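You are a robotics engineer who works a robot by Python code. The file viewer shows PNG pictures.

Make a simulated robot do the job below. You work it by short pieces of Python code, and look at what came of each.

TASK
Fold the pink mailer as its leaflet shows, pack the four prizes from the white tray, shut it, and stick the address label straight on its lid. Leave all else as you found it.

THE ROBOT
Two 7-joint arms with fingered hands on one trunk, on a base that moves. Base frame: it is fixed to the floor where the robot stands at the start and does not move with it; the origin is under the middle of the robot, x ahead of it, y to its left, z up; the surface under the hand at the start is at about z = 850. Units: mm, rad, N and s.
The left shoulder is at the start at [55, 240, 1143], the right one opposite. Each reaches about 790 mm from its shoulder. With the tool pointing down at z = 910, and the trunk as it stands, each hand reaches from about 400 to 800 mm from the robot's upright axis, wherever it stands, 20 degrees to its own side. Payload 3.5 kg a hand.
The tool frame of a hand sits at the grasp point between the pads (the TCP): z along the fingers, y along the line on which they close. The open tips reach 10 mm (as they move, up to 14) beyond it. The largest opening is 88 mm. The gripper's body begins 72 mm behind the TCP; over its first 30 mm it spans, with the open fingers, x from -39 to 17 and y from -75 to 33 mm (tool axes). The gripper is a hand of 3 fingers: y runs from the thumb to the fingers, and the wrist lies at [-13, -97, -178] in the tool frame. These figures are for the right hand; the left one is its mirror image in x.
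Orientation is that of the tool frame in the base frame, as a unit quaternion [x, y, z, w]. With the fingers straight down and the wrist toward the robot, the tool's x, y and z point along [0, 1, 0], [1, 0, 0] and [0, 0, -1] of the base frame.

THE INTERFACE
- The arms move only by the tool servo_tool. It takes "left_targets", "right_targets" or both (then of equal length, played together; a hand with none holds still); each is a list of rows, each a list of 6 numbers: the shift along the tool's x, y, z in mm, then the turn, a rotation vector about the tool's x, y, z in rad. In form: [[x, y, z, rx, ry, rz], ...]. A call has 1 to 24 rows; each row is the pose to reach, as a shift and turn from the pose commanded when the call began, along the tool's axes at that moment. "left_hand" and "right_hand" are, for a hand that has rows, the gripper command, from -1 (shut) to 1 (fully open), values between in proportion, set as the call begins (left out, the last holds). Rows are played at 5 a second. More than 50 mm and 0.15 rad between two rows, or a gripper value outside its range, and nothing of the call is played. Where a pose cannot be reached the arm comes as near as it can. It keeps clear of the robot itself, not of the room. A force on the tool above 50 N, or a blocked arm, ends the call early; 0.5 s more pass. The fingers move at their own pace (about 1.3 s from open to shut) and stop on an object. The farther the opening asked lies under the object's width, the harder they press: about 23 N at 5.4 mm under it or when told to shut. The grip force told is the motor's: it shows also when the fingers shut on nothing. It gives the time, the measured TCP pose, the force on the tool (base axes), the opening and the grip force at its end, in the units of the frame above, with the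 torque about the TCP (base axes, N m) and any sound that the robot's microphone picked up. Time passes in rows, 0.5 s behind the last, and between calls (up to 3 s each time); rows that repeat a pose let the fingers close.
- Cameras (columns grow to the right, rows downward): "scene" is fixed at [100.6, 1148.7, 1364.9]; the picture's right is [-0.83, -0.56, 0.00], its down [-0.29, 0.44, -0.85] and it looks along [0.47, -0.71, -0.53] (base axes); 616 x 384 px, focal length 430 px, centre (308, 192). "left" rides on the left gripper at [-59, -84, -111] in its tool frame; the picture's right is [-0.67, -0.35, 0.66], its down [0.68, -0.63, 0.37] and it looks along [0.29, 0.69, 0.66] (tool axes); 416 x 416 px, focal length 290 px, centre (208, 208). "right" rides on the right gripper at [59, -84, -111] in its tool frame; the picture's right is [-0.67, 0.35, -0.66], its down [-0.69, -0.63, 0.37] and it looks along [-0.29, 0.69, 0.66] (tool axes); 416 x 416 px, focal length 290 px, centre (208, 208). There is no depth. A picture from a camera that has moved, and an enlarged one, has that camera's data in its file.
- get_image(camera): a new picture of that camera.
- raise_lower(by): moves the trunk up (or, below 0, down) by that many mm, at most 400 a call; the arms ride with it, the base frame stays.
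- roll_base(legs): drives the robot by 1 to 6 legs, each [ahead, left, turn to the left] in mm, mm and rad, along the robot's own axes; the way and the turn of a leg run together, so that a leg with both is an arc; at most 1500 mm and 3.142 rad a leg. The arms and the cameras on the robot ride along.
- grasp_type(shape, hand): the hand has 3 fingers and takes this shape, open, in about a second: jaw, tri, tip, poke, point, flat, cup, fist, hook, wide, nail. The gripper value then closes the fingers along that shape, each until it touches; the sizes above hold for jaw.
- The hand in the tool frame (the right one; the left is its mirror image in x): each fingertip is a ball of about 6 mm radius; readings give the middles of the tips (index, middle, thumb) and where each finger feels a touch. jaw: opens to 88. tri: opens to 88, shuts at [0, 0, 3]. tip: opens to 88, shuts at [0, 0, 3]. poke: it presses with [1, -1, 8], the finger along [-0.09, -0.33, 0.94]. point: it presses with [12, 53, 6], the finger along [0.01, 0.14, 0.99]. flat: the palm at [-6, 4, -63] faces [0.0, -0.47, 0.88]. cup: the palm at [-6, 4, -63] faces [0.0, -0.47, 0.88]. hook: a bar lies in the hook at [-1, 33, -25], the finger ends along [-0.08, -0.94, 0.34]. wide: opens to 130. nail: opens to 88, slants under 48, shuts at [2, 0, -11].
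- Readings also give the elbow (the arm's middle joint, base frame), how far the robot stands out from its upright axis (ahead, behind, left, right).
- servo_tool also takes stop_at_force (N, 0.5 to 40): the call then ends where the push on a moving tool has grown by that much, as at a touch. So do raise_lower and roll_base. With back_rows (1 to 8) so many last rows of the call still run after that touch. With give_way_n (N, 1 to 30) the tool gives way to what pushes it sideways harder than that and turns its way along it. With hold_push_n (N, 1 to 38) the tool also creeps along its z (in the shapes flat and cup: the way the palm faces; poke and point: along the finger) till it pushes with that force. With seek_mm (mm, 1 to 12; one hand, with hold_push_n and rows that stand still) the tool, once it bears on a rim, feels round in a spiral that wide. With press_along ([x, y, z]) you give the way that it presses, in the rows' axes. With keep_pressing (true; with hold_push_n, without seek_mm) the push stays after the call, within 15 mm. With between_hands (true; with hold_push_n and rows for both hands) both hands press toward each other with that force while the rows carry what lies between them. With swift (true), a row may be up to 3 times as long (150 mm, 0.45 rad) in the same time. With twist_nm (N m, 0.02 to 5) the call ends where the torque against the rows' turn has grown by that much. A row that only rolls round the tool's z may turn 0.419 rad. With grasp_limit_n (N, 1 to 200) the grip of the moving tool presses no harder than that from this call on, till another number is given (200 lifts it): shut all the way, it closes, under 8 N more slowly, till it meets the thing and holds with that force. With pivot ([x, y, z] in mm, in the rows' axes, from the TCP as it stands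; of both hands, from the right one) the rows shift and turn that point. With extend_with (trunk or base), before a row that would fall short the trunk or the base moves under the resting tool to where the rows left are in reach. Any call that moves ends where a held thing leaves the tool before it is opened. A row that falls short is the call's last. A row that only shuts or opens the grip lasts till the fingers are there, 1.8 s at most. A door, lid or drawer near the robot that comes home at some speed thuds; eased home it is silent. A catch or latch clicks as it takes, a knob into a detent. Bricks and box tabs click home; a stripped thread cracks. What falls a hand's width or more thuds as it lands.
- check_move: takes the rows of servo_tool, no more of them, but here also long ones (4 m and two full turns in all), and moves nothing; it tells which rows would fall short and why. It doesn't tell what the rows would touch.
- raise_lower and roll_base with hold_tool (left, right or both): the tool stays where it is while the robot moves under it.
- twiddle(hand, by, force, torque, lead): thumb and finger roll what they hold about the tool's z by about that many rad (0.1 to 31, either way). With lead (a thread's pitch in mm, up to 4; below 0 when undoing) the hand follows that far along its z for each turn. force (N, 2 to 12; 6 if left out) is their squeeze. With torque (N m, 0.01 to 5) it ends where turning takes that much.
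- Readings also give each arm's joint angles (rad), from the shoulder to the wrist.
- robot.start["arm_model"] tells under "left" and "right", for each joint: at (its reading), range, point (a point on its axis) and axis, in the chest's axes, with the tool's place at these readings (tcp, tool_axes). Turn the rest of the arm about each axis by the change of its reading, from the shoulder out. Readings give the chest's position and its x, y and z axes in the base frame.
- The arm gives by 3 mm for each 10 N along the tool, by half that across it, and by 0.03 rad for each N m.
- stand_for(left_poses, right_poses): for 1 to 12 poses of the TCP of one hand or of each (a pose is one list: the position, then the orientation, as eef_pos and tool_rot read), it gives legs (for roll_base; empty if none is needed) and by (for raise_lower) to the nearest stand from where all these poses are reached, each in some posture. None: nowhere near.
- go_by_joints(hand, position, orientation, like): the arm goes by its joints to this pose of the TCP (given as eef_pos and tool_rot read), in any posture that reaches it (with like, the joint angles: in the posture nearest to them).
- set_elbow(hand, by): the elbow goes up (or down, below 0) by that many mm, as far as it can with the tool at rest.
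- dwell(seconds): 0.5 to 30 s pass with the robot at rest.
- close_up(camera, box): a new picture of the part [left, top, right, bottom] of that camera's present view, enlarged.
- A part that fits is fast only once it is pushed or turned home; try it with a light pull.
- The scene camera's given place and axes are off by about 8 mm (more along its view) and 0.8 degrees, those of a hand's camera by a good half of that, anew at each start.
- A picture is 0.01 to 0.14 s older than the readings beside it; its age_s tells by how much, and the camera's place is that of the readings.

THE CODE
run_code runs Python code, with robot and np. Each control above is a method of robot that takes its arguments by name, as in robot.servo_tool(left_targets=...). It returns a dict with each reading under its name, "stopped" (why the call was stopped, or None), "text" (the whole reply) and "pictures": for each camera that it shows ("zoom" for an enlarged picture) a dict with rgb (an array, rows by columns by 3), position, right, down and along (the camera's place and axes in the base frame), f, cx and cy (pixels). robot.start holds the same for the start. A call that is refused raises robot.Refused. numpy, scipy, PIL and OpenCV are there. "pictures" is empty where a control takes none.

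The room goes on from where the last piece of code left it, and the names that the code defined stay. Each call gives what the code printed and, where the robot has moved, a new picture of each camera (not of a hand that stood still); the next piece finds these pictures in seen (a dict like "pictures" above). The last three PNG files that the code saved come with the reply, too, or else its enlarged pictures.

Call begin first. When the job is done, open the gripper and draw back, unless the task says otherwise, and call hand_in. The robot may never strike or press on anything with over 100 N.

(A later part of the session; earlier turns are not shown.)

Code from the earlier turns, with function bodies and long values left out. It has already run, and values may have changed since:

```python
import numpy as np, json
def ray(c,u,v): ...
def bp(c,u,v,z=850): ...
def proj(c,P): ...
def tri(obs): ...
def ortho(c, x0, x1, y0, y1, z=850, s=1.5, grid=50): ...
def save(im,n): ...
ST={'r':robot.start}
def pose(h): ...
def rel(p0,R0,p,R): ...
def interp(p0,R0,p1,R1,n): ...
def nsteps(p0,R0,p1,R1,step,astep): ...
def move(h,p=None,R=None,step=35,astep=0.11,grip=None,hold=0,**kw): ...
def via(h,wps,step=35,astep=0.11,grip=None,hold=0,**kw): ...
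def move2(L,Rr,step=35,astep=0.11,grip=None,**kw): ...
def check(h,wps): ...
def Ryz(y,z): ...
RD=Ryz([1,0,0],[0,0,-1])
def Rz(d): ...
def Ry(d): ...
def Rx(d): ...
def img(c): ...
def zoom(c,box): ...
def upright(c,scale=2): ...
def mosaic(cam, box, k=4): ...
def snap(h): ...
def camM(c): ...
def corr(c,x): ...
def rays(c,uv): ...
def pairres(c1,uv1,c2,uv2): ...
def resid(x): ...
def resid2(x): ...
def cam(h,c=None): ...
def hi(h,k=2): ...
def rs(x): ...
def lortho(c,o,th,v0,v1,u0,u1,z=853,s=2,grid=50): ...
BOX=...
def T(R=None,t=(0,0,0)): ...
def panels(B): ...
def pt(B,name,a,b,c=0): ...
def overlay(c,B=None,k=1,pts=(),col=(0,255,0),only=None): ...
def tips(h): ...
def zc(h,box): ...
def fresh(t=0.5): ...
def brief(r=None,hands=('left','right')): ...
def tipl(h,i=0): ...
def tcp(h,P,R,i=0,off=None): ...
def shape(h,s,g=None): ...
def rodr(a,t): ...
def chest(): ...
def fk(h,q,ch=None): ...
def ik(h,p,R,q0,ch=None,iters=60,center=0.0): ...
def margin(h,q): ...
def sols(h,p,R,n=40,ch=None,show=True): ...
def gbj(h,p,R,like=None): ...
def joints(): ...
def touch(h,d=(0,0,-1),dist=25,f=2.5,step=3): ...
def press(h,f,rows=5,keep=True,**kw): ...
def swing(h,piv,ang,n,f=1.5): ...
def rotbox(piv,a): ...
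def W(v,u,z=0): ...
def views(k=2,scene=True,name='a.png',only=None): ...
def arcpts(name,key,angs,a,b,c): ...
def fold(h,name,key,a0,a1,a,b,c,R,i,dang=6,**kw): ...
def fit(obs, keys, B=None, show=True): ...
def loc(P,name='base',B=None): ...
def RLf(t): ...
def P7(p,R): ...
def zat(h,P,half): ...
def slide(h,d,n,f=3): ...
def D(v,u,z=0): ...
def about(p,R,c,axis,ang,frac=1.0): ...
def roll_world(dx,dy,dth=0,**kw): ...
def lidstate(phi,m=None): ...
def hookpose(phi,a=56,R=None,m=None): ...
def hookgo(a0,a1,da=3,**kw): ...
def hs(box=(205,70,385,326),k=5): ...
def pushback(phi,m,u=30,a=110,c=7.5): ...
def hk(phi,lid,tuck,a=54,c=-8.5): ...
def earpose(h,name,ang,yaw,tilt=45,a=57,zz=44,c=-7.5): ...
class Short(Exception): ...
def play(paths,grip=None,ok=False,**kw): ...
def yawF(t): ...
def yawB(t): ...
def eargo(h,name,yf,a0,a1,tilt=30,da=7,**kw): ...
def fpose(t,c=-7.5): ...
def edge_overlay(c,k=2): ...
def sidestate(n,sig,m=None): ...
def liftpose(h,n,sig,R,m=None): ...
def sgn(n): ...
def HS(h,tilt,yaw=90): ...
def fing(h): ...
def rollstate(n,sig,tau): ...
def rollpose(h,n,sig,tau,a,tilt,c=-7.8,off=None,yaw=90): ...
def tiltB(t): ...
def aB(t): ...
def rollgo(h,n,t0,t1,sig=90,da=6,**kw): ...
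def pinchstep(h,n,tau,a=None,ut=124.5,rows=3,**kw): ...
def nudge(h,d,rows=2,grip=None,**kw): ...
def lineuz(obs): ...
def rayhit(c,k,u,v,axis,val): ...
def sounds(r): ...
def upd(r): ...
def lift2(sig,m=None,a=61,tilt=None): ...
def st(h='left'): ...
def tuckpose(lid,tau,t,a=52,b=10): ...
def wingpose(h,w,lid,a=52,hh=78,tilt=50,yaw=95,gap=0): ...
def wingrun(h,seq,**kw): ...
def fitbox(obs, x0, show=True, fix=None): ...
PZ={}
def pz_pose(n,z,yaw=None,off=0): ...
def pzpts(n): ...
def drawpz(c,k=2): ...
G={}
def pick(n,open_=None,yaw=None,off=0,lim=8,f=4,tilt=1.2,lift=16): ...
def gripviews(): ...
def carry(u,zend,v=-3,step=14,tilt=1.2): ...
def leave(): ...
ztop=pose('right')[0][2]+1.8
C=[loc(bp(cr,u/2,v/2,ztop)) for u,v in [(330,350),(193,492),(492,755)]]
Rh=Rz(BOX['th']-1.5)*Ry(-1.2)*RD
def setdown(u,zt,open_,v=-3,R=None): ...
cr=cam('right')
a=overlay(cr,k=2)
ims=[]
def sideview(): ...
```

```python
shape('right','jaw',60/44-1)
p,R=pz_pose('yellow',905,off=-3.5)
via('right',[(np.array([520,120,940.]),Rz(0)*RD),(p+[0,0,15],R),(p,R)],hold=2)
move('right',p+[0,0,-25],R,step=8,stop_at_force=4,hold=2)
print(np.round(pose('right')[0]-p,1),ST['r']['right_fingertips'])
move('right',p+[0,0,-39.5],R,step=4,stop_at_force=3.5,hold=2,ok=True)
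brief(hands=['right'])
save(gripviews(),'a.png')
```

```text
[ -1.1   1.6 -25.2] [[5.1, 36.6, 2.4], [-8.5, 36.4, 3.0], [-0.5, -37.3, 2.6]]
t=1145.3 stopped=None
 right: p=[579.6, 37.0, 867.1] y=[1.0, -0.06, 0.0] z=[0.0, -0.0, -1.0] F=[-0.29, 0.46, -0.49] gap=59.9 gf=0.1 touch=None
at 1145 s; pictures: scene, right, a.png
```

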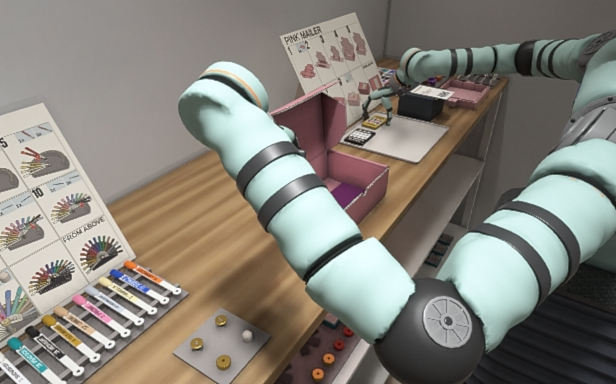

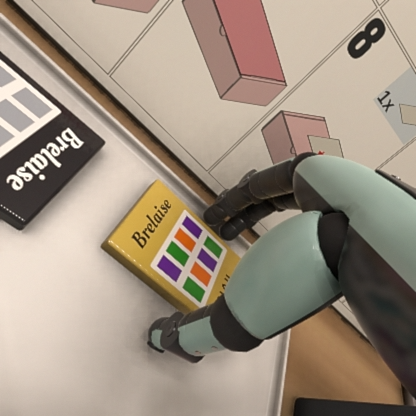

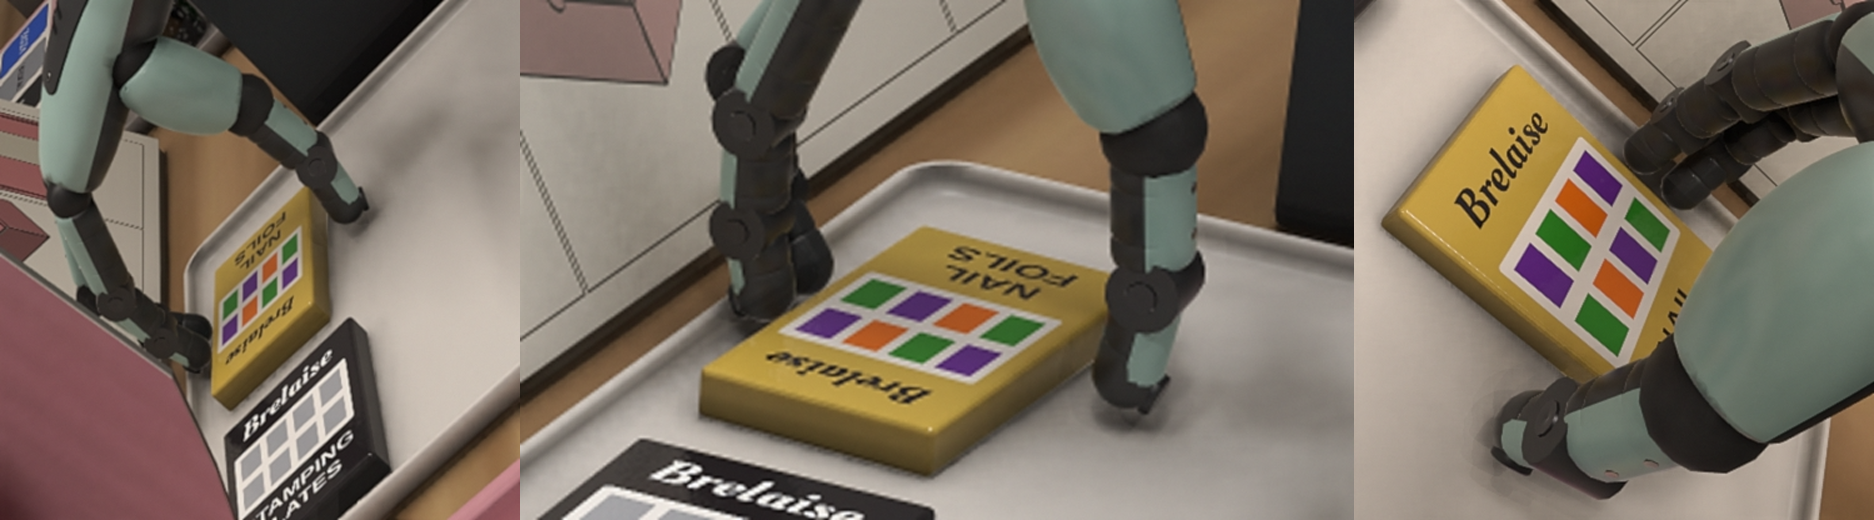

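```python
d=R.apply([0,1,0])
p0=p+[0,0,-41]-d*2
move('right',p0,R,step=2,hold=1,stop_at_force=4)
move('right',p0-d*62+[0,8,0],R,step=5,hold=1,stop_at_force=5)
brief(hands=['right'])
move('right',p0-d*58+[0,8,35],R,step=8,hold=2)
cr=hi('right'); save(cr['rgb'],'a.png')
save(ortho(cr,440,640,-60,220,z=862,s=3),'b.png')
```

```text
t=1149.5 stopped=None
 right: p=[516.6, 50.1, 864.3] y=[1.0, -0.05, 0.01] z=[0.01, 0.0, -1.0] F=[0.7, -0.7, 2.8] gap=60.5 gf=0.1 touch=[None, [-7.5, 37.1, 10.0], None]
at 1151 s; pictures: scene, right, a.png, b.png
```

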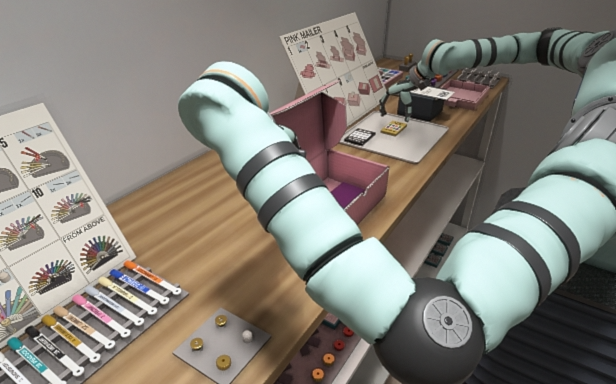

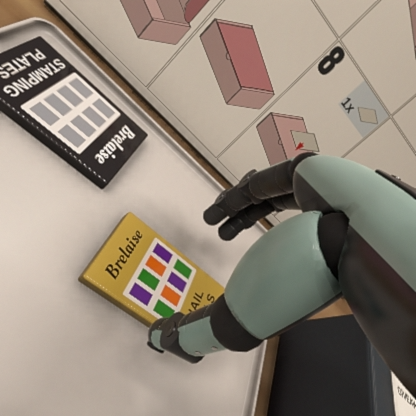

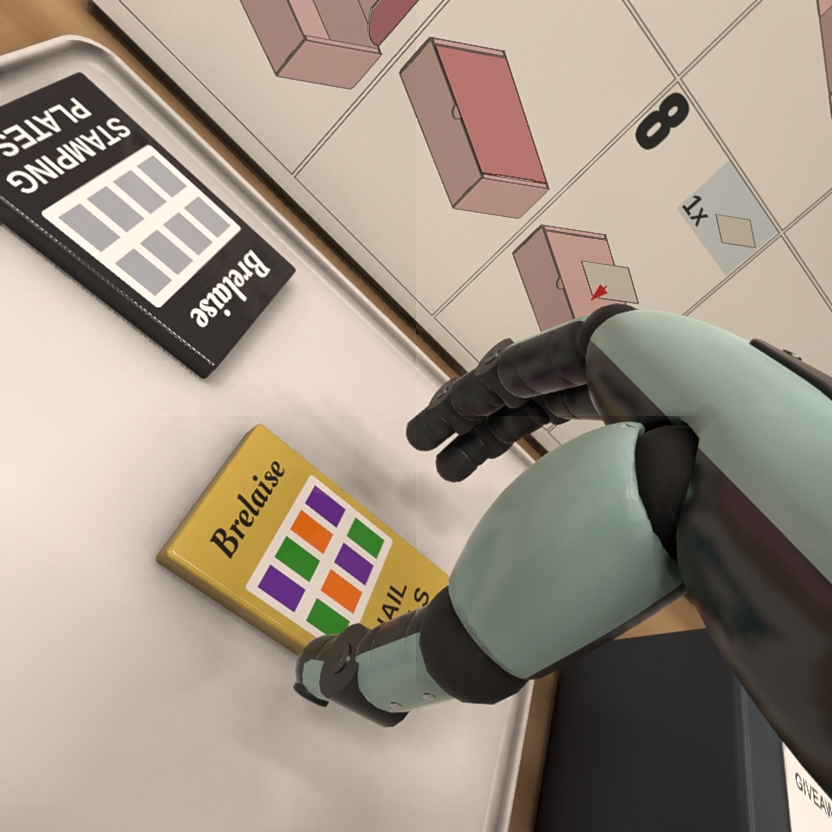

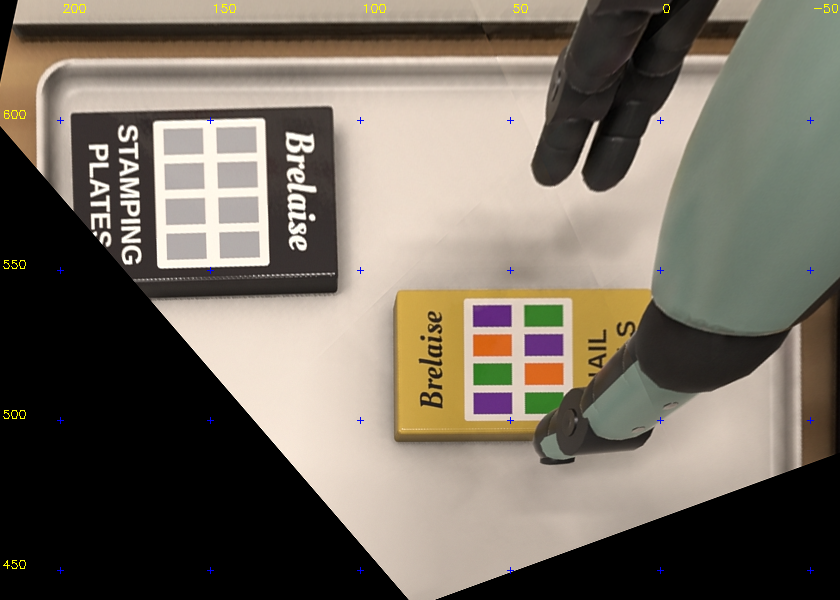

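```python
PZ['yellow']=np.array([520.3,45.5,90,84.4,45.5,862.1])
G['yellow']=pick('yellow',open_=54,tilt=0.7,lim=5,f=6,lift=12)
g1=gripviews()
p,R=pose('right')
for k in range(2):
    via('right',[(p+[12,0,10],R),(p+[0,0,0],R),(p+[8,-8,10],R),(p,R)],step=25,hold=2)
    brief(hands=['right'])
fresh(5);brief(hands=['right'])
g2=gripviews()
save(np.vstack([g1,g2]),'a.png')
```

```text
pre [  0.6   1.5 -33.2] None 53.8
pressed [519.7  47.  863.2] [None, None, [2.9, -36.3, 8.6]] [0.35, 0.27, 4.75]
t=1158.1 stopped=None
 right: p=[519.9, 47.0, 863.5] y=[1.0, 0.0, 0.01] z=[0.01, -0.01, -1.0] F=[-0.88, -0.08, 6.43] gap=43.1 gf=5.3 touch=[[4.5, 20.9, 2.4], [-8.3, 22.7, 7.1], [2.0, -31.4, 5.8]]
[[5.1, 25.1, 3.6], [-9.3, 25.1, 3.2], [-0.6, -31.2, 3.5]]
t=1159.4 stopped=None
 right: p=[521.6, 48.5, 872.7] y=[1.0, 0.0, 0.01] z=[0.01, -0.01, -1.0] F=[-0.09, 0.06, 0.05] gap=43.1 gf=5.1 touch=[[5.2, 20.7, 2.4], [-9.8, 20.4, 4.3], [-0.2, -26.2, 3.0]]
[[5.1, 25.1, 3.6], [-8.9, 25.5, 3.6], [-0.6, -31.2, 3.5]]
t=1160.7 stopped=None
 right: p=[521.1, 47.0, 871.9] y=[1.0, 0.0, 0.01] z=[0.01, -0.01, -1.0] F=[0.31, 0.1, -0.43] gap=43.1 gf=5.1 touch=[[5.1, 21.1, 3.2], [-9.0, 21.3, 4.2], [-0.3, -25.7, 3.4]]
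t=1162.0 stopped=None
 right: p=[522.3, 48.2, 876.0] y=[1.0, 0.0, 0.01] z=[0.01, -0.01, -1.0] F=[0.05, -0.22, -0.24] gap=42.4 gf=4.8 touch=[[4.9, 21.8, 2.6], [-8.5, 21.9, 3.1], [1.5, -25.5, 2.4]]
t=1167.0 stopped=None
 right: p=[522.5, 48.1, 876.1] y=[1.0, 0.0, 0.01] z=[0.01, -0.01, -1.0] F=[-0.14, -0.02, -0.16] gap=42.7 gf=4.9 touch=[[5.0, 22.2, 3.2], [-8.7, 21.9, 2.9], [-0.6, -26.0, 0.9]]
at 1167 s; pictures: scene, right, a.png
```

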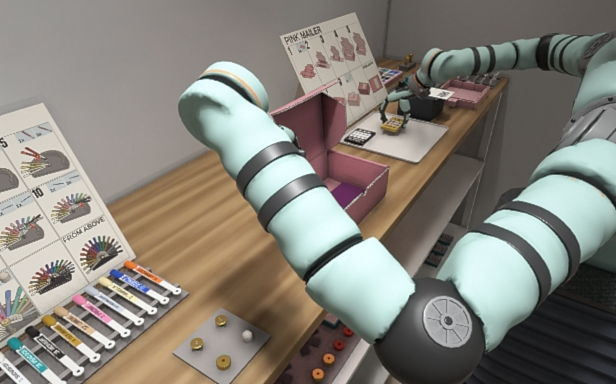

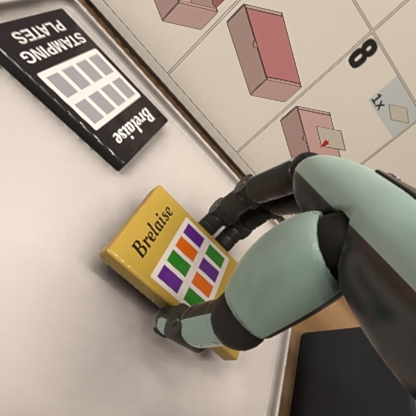

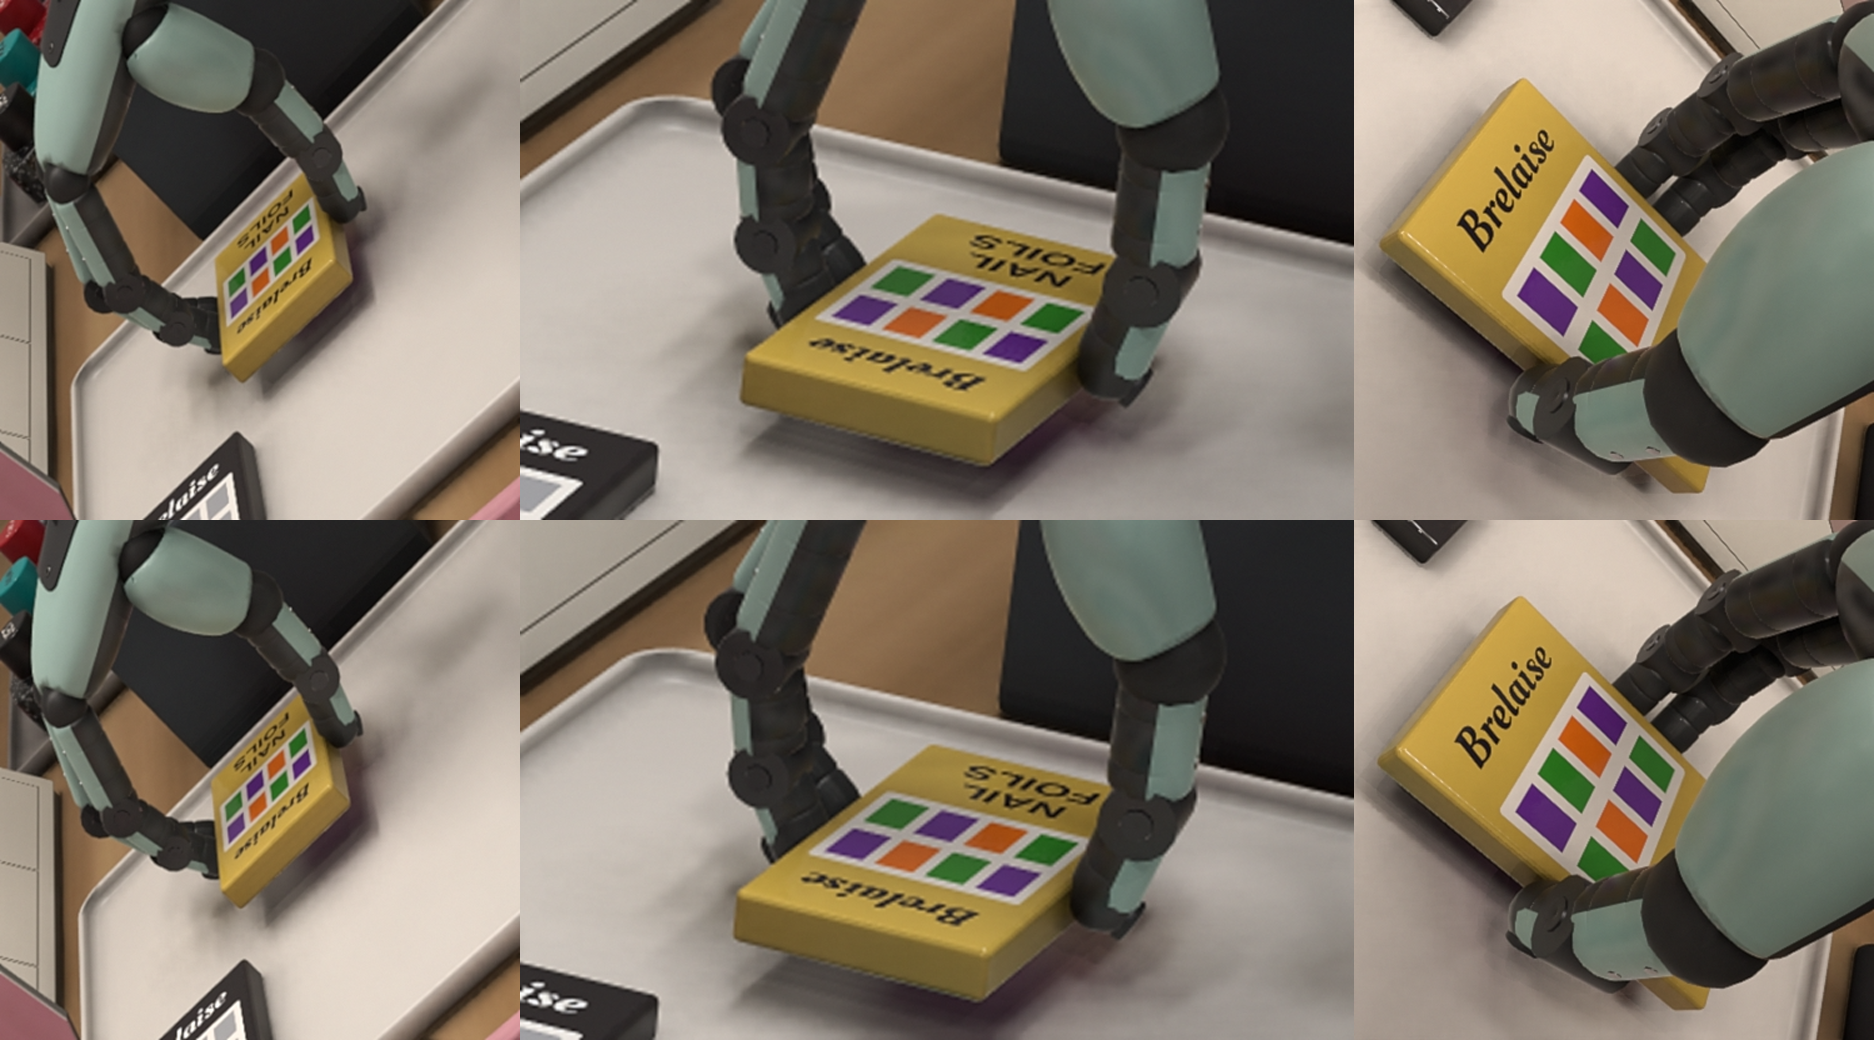

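```python
carry(-46,32,v=-3,step=12,tilt=0.7)
g1=overlay(cam('right'),k=2)
setdown(-46,23.5,62,v=-3)
cr=cam('right'); a=overlay(cr,k=2)
leave()
save(np.hstack([g1,a]),'a.png')
save(overlay(cam('left'),k=2),'b.png')
```

```text
t=1181.3 stopped=None
 right: p=[463.2, 453.0, 885.0] y=[1.0, -0.01, 0.01] z=[0.01, -0.0, -1.0] F=[-0.1, 0.4, 0.1] gap=42.1 gf=5.0 touch=[[5.4, 22.3, 3.1], [-8.3, 21.6, 2.2], [-0.7, -26.0, 1.6]]
t=1182.8 stopped=None
 right: p=[464.3, 451.6, 876.0] y=[1.0, -0.01, 0.01] z=[0.01, -0.0, -1.0] F=[-0.04, 0.25, -0.13] gap=42.1 gf=4.5 touch=[[5.9, 22.2, 3.0], [-9.8, 21.9, 2.6], [-0.2, -25.9, 2.5]]
[ -2.8 -46.7  24. ]
at 1189 s; pictures: scene, right, a.png, b.png
```

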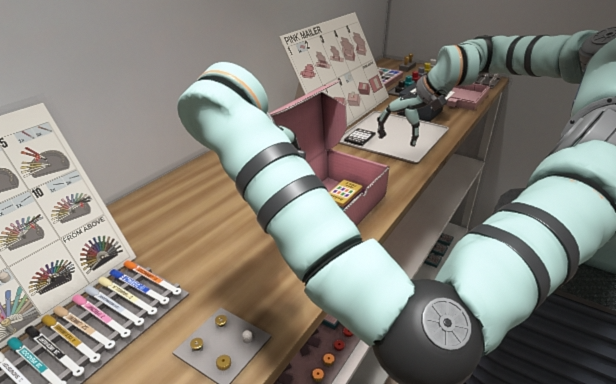

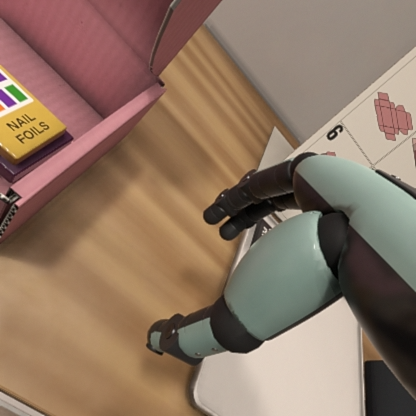

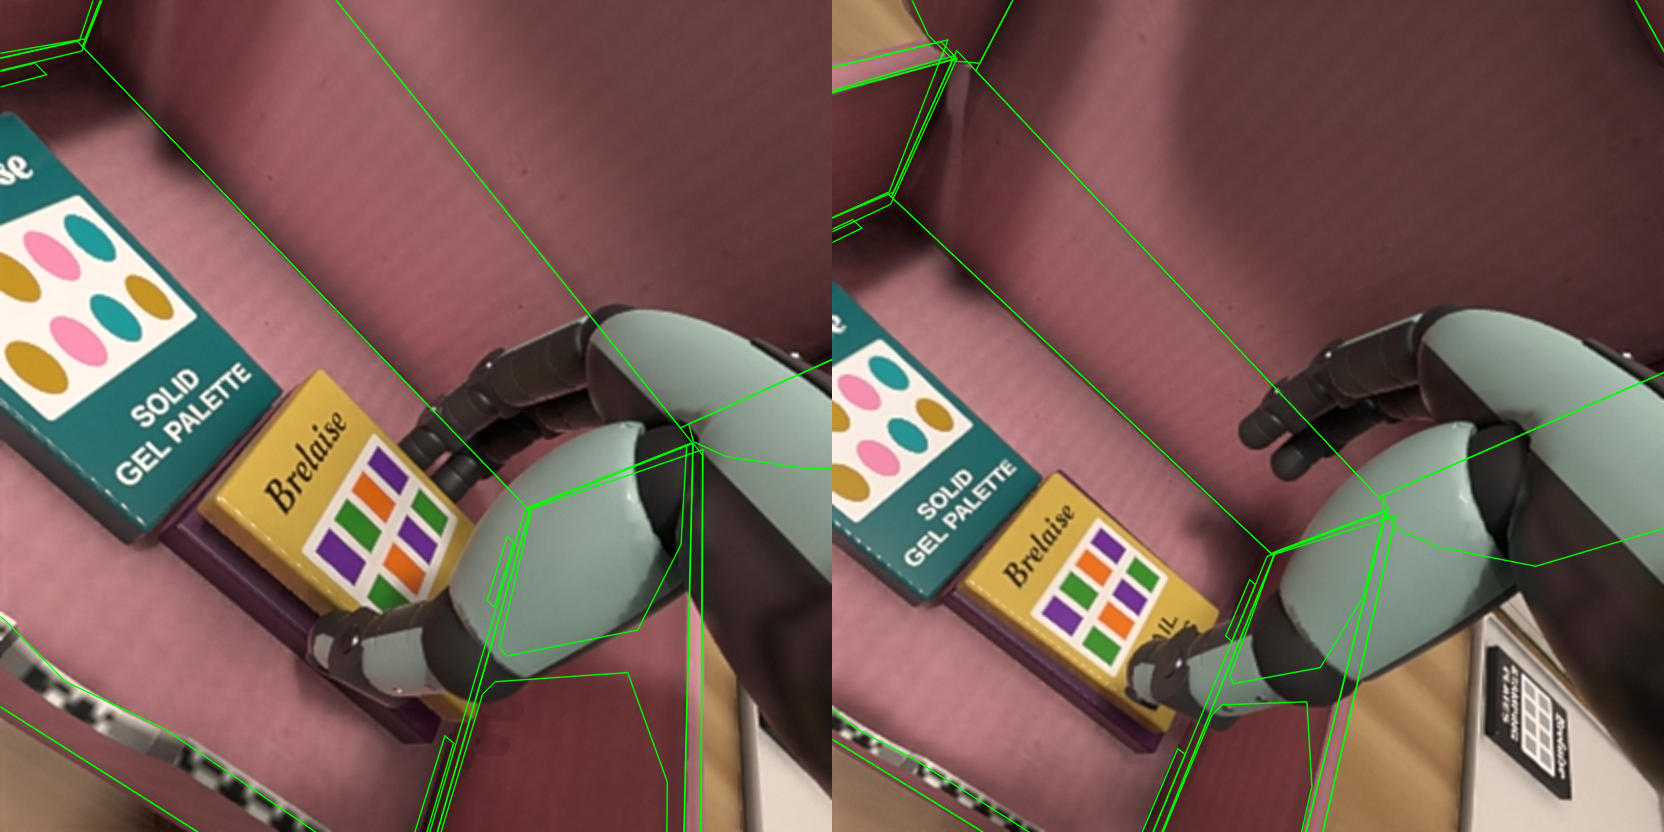

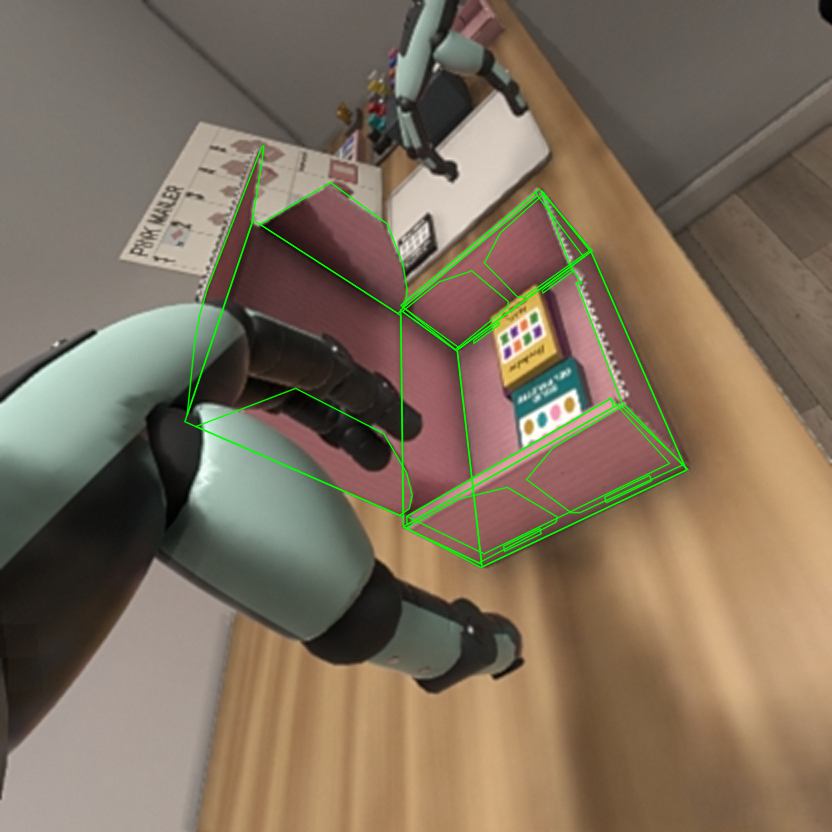

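```python
PZ['black']=np.array([575.3,152.7,91.5,86,56.6,861.1])
p,R=pz_pose('black',905,off=-4); R=Rz(1.5)*Ry(-0.7)*RD
via('right',[(np.array([520,190,945.]),R),(p+[0,0,15],R),(p,R)],hold=2,grip=72/44-1)
move('right',p+[0,0,-25],R,step=8,stop_at_force=4,hold=2)
move('right',p+[0,0,-39],R,step=4,stop_at_force=3.5,hold=2,ok=True)
brief(hands=['right'])
g1=gripviews()
d=R.apply([0,1,0]); d[2]=0
if not ST['r']['stopped'] and not ST['r'].get('right_touch'):
    p0=p+[0,0,-40.5]-d*2
    move('right',p0,R,step=2,hold=1,stop_at_force=4)
    move('right',p0-d*62+[0,-8,0],R,step=5,hold=1,stop_at_force=5)
    brief(hands=['right'])
    move('right',p0-d*58+[0,-18,35],R,step=8,hold=2)
cr=hi('right'); save(g1,'a.png')
save(ortho(cr,440,640,-20,230,z=861.2,s=3),'b.png')
```

```text
t=1194.3 stopped=None
 right: p=[570.1, 155.8, 864.9] y=[1.0, 0.03, 0.01] z=[0.01, 0.0, -1.0] F=[0.16, 0.07, -0.11] gap=70.6 gf=0.1 touch=None
t=1198.2 stopped=None
 right: p=[508.3, 144.0, 863.8] y=[1.0, 0.03, 0.02] z=[0.02, 0.01, -1.0] F=[0.2, -0.4, 0.8] gap=71.1 gf=0.1 touch=[None, [-7.9, 43.3, 10.6], None]
at 1200 s; pictures: scene, right, a.png, b.png
```

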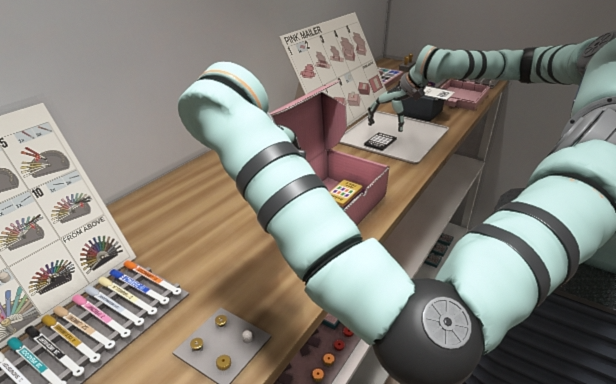

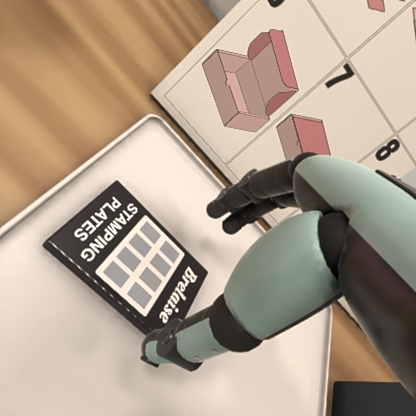

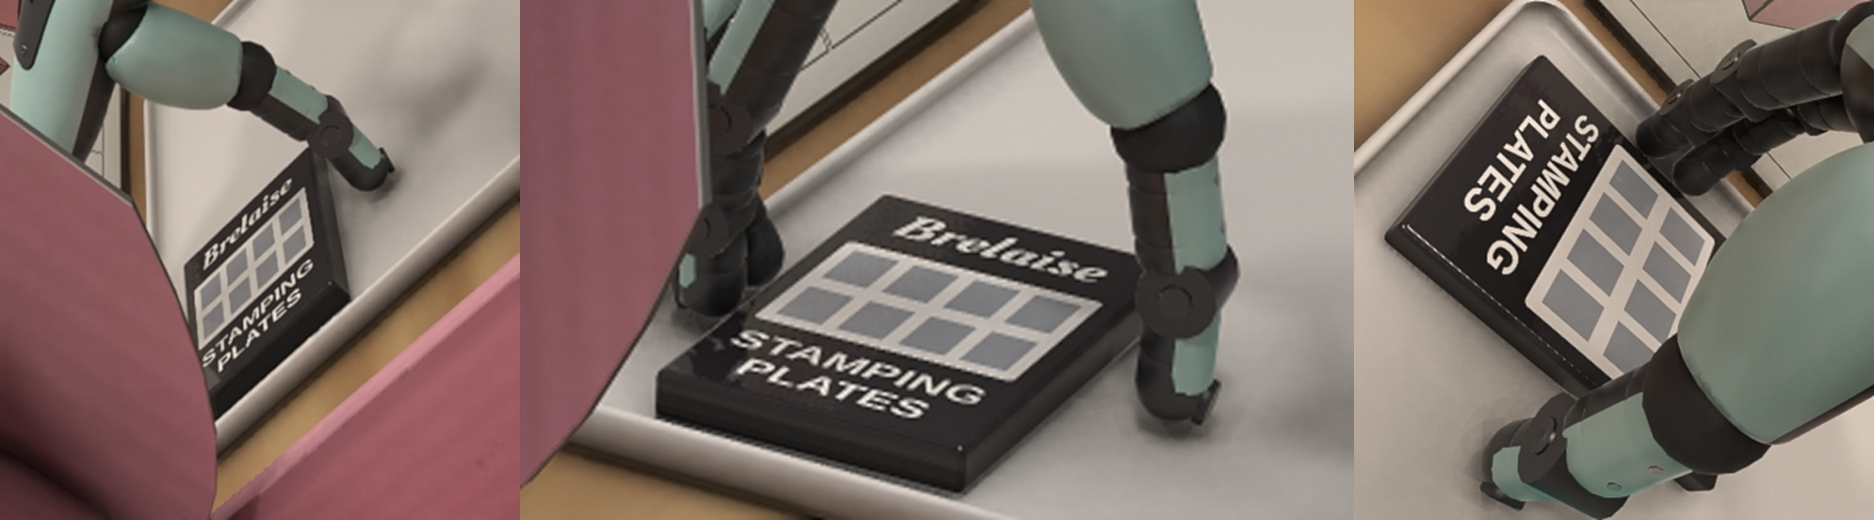

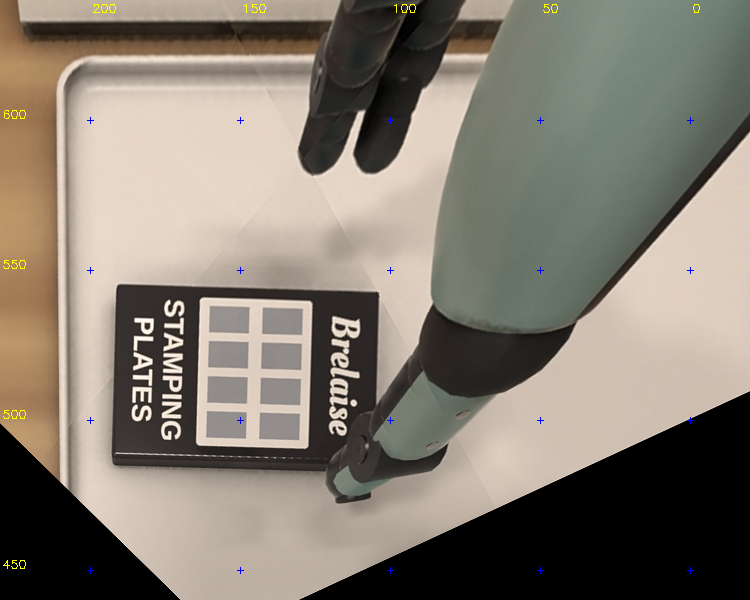

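```python
PZ['black']=np.array([516,148.5,88.3,86,56.6,861.1])
G['black']=pick('black',open_=65,tilt=0.5,lim=5,f=7,lift=12)
g1=gripviews()
p,R=pose('right')
for k in range(3):
    via('right',[(p+[12,0,10],R),(p+[0,0,0],R),(p+[8,-8,10],R),(p,R)],step=25,hold=2)
    brief(hands=['right'])
fresh(6);brief(hands=['right'])
g2=gripviews()
save(np.vstack([g1,g2]),'a.png')
```

```text
pre [ -0.4   1.4 -30.1] None 65.9
pressed [515.6 150.8 863.1] [None, [-8.3, 39.2, 9.9], [3.1, -44.6, 9.1]] [0.41, -0.48, 4.27]
t=1206.1 stopped=None
 right: p=[515.3, 151.0, 863.2] y=[1.0, -0.03, 0.01] z=[0.01, 0.0, -1.0] F=[-0.07, -0.34, 7.16] gap=52.8 gf=5.3 touch=[[7.2, 30.1, 6.0], [-7.5, 29.3, 7.1], [1.7, -35.5, 5.6]]
[[4.7, 32.1, 2.4], [-9.8, 31.6, 2.2], [0.9, -34.6, 2.1]]
t=1207.4 stopped=None
 right: p=[516.4, 151.1, 873.1] y=[1.0, -0.03, 0.01] z=[0.01, 0.0, -1.0] F=[0.18, -0.2, -0.79] gap=52.7 gf=4.7 touch=[[5.3, 28.6, 2.9], [-10.6, 28.2, 3.2], [0.1, -30.4, 1.2]]
[[4.7, 32.1, 2.4], [-9.8, 31.6, 2.2], [0.9, -34.6, 2.1]]
t=1208.9 stopped=None
 right: p=[515.9, 151.0, 873.2] y=[1.0, -0.03, 0.01] z=[0.01, 0.0, -1.0] F=[-0.34, -0.05, -0.22] gap=52.7 gf=4.9 touch=[[5.4, 28.1, 3.2], [-10.5, 28.0, 2.7], [-0.9, -30.5, 1.1]]
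t=1210.2 stopped=None
 right: p=[515.4, 151.3, 872.9] y=[1.0, -0.03, 0.01] z=[0.01, 0.0, -1.0] F=[-0.45, 0.36, -0.18] gap=52.7 gf=5.1 touch=[[5.4, 28.3, 2.5], [-10.3, 28.1, 2.7], [-0.2, -29.9, 2.1]]
t=1211.9 stopped=None
 right: p=[516.9, 150.5, 871.9] y=[1.0, -0.03, 0.01] z=[0.01, 0.0, -1.0] F=[-0.05, -0.35, -0.81] gap=56.0 gf=4.9 touch=[[4.9, 28.1, 2.8], [-9.7, 28.4, 3.0], [1.3, -30.0, 2.8]]
t=1217.9 stopped=None
 right: p=[516.9, 150.5, 871.9] y=[1.0, -0.03, 0.01] z=[0.01, 0.0, -1.0] F=[0.03, 0.03, -0.53] gap=56.9 gf=4.4 touch=[[5.2, 27.5, 4.0], [-9.4, 27.5, 2.7], [-0.6, -29.3, 3.1]]
at 1218 s; pictures: scene, right, a.png
```

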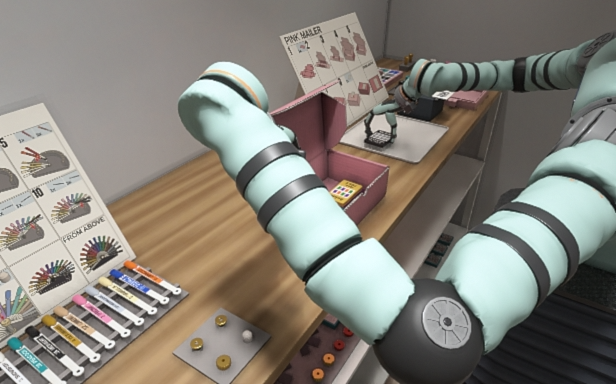

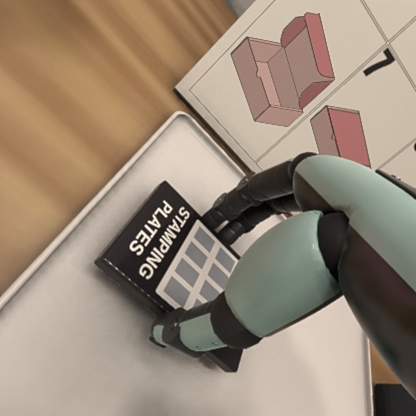

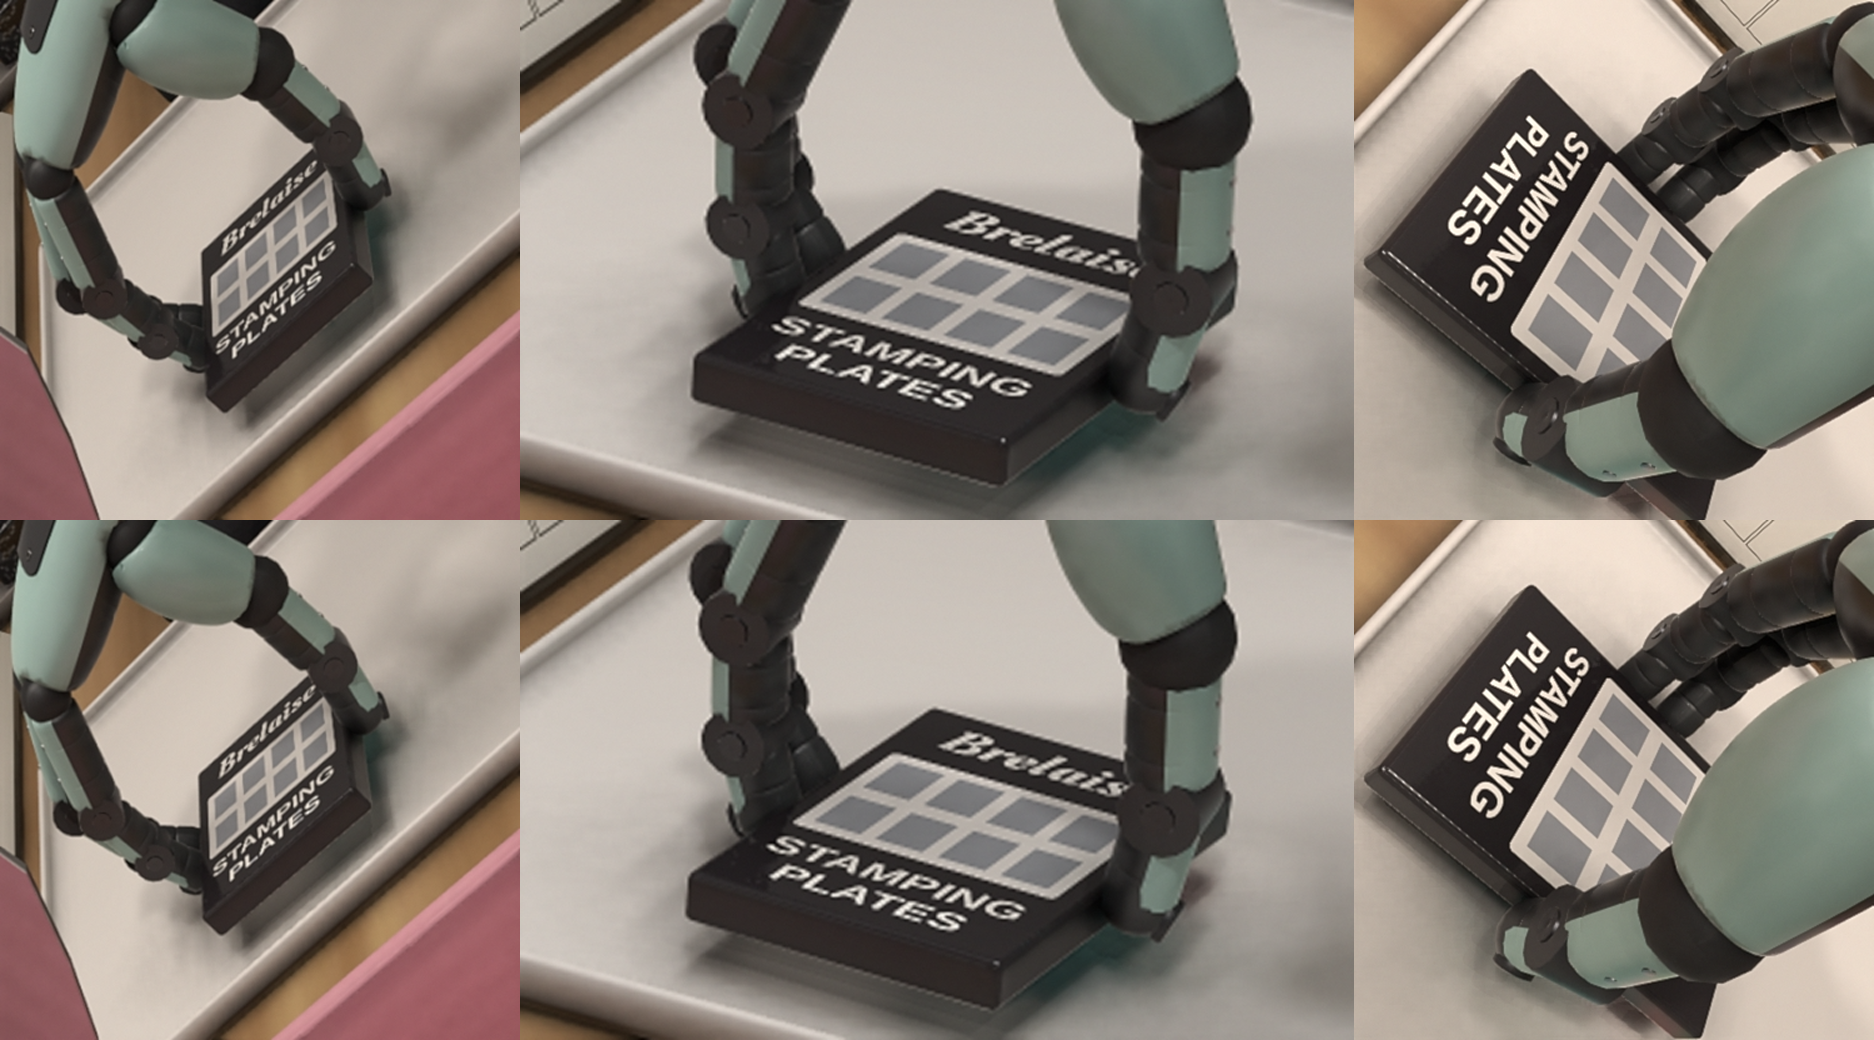

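```python
carry(48,36,v=-3,step=11,tilt=0.5)
g1=overlay(cam('right'),k=2)
setdown(48,23.8,70,v=-3)
cr=cam('right'); a=overlay(cr,k=2)
p,R=pose('right')
move('right',W(-50,-10,115),R)
V6=hi('right')
save(np.hstack([g1,overlay(V6)]),'a.png')
save(overlay(cam('left'),k=2),'b.png')
```

```text
t=1232.6 stopped=None
 right: p=[465.2, 548.4, 885.3] y=[1.0, -0.01, 0.01] z=[0.01, -0.0, -1.0] F=[0.8, 0.0, 0.1] gap=56.9 gf=5.0 touch=[[5.3, 28.2, 4.5], [-10.0, 28.2, 3.6], [0.1, -30.0, 2.6]]
t=1234.0 stopped=None
 right: p=[465.7, 544.5, 877.1] y=[1.0, -0.01, 0.01] z=[0.01, -0.0, -1.0] F=[0.13, 0.03, -0.71] gap=56.9 gf=4.8 touch=[[4.5, 28.3, 4.5], [-9.9, 27.6, 3.6], [-0.1, -30.8, 2.3]]
[-3.  46.2 25.1]
at 1238 s; pictures: scene, right, a.png, b.png
```

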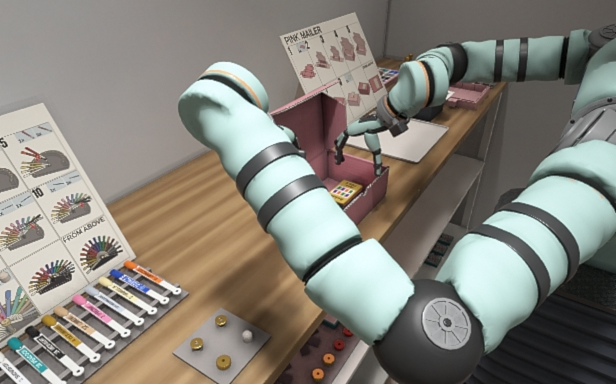

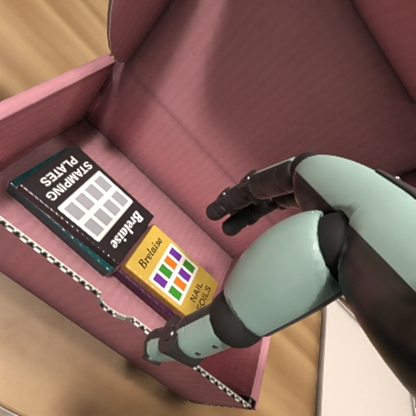

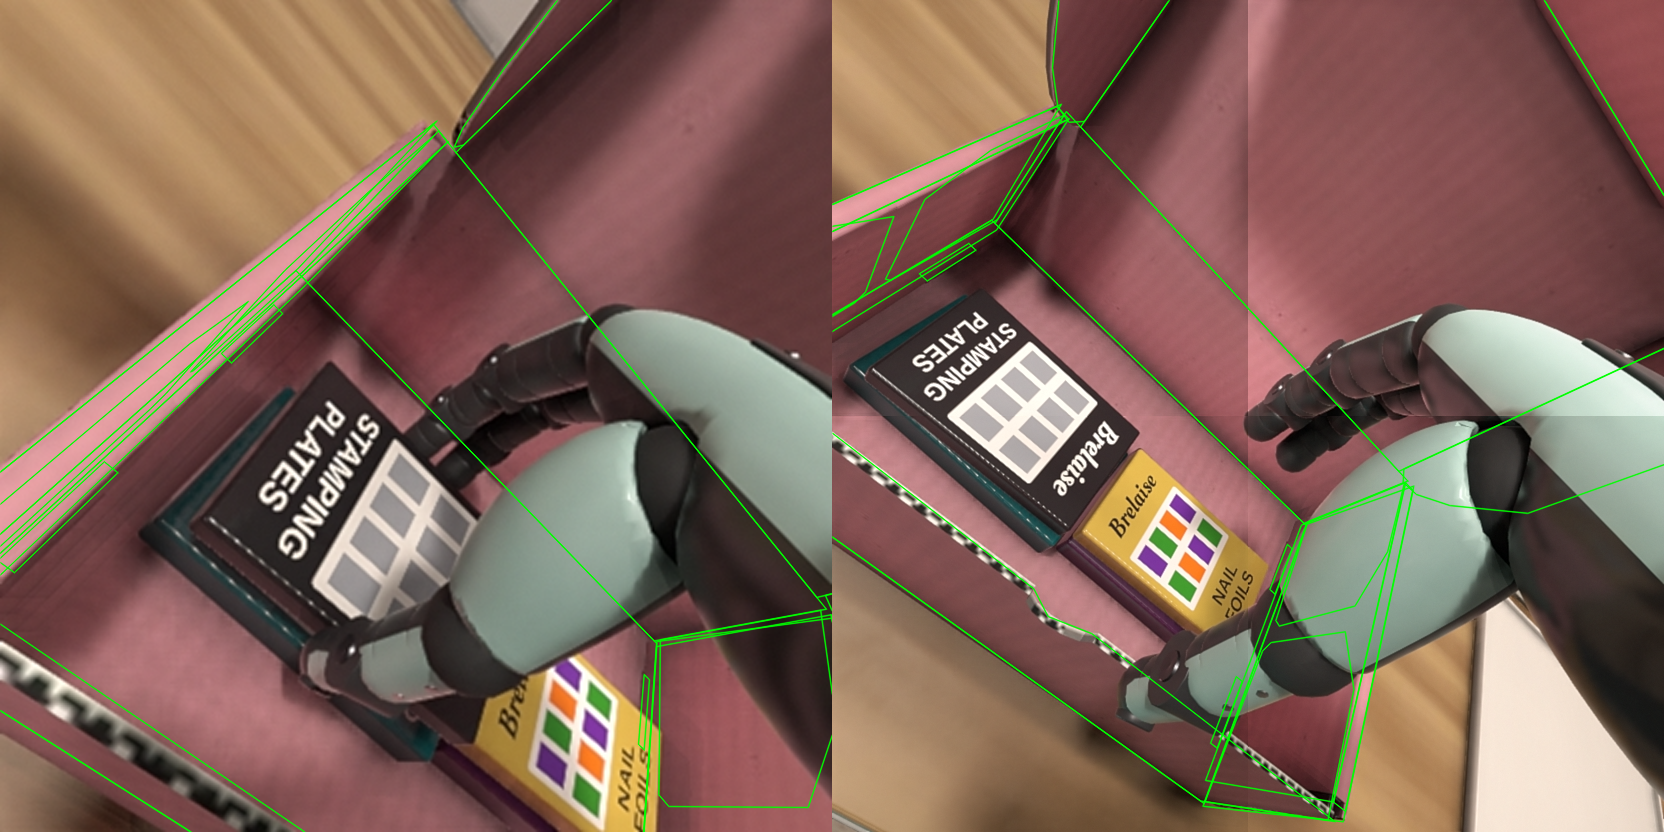

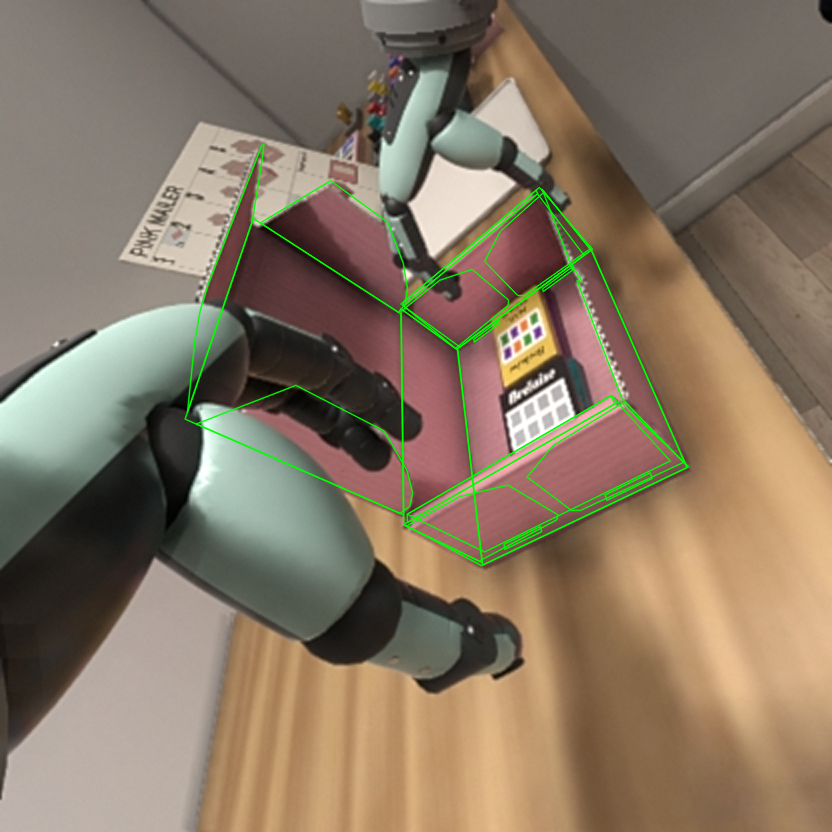

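```python
from scipy.optimize import brentq
TH=2.5
def straddle(lid,tau,L=60,s=32,b=0,B=None,verbose=False):
    B=dict(B or BOX); B['lid']=lid; B['tuck']=tau
    Pf=pt(B,'lid',144-s,b,-TH-6)
    a=brentq(lambda a: np.linalg.norm(pt(B,'tuck',a,b,-TH-6)-Pf)-L,5,90)
    Pt=pt(B,'tuck',a,b,-TH-6)
    y=(Pf-Pt)/L; t=np.degrees(np.arcsin(y[2]))
    R=Rz(B['th'])*Ry(-t)*RD
    p=(Pf+Pt)/2-R.apply([0,-0.3,3.0])
    if verbose: print('lid',lid,'tau',tau,'a',round(a,1),'tilt',round(t,1),np.round(loc(p),1),'tip',np.round(loc(pt(B,'tuck',65,0,-TH)),1))
    return p,R
via('right',[(W(-90,-60,150),RD),(W(-90,-120,300),RD)],grip=47.5/44-1)
via('left',[(np.array([420,700,1050.]),Rz(-75)*Ry(-10)*RD)])
roll_world(0,95,0)
seq=[(-3,70),(-3,80),(20,80),(50,80),(55,107),(71,107)]
for l,t in seq: straddle(l,t,verbose=True)
for l,t in [(-3,70),(50,80),(71,107)]:
    sols('right',*straddle(l,t)); print()
joints()
views(scene=True)
```

```text
roll None [-15.9, 467.4, 0.007]
lid -3 tau 70 a 29.3 tilt -62.5 [ 86.9   0.  210.1] tip [ 35.5   0.  245.9]
lid -3 tau 80 a 32.1 tilt -56.0 [ 83.8   0.  208.7] tip [ 31.    0.  235.4]
lid 20 tau 80 a 32.1 tilt -33.0 [ 29.9   0.  200.2] tip [-29.2   0.  204.2]
lid 50 tau 80 a 32.1 tilt -3.0 [-27.9  -0.  159. ] tip [-81.   0. 133.]
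lid 55 tau 107 a 44.5 tilt 25.1 [-33.4  -0.  137.7] tip [-61.3  -0.  100.8]
lid 71 tau 107 a 44.5 tilt 41.1 [-47.2   0.  104.5] tip [-63.9   0.   61.3]

   [2.24, 0.61, -1.81, 1.92, -2.14, 1.35, -1.65] margin 0.59 elbow [ 319.2  233.1 1322.8]
   [1.99, 0.64, -1.53, 1.93, 1.75, -1.69, 2.31] margin 0.59 elbow [ 345.9  208.1 1260.6]
   [1.42, 0.41, -0.89, 1.91, 2.86, 2.6, -2.75] margin 0.00 elbow [ 355.6  220.8 1087. ]

   [0.52, 0.03, -0.94, 2.13, -0.28, -1.87, 1.44] margin 0.38 elbow [164.9 262.4 863.4]
   [2.27, 0.11, -2.13, 2.14, 1.49, -2.17, -2.73] margin 0.27 elbow [ 309.4  372.8 1277.1]
   [1.88, 0.3, -1.88, 2.15, 2.41, 2.66, -1.89] margin 0.20 elbow [ 358.4  291.2 1190.5]
   [2.59, -0.14, -2.29, 2.12, -2.73, 1.71, -0.59] margin 0.13 elbow [ 230.   448.1 1311. ]
   [0.59, 0.08, -0.98, 2.14, 1.67, 1.97, -2.88] margin 0.12 elbow [185.5 251.9 871.8]

left [0.562, 1.257, 0.082, 1.798, -1.726, 1.848, 1.801] elbow [152.6, 985.2, 1073.2]
right [2.03, 0.731, -1.065, 2.056, 2.274, -2.285, 2.559] elbow [331.8, 180.7, 1288.8]
at 1243 s; pictures: scene, right, left, a.png, b.png
```

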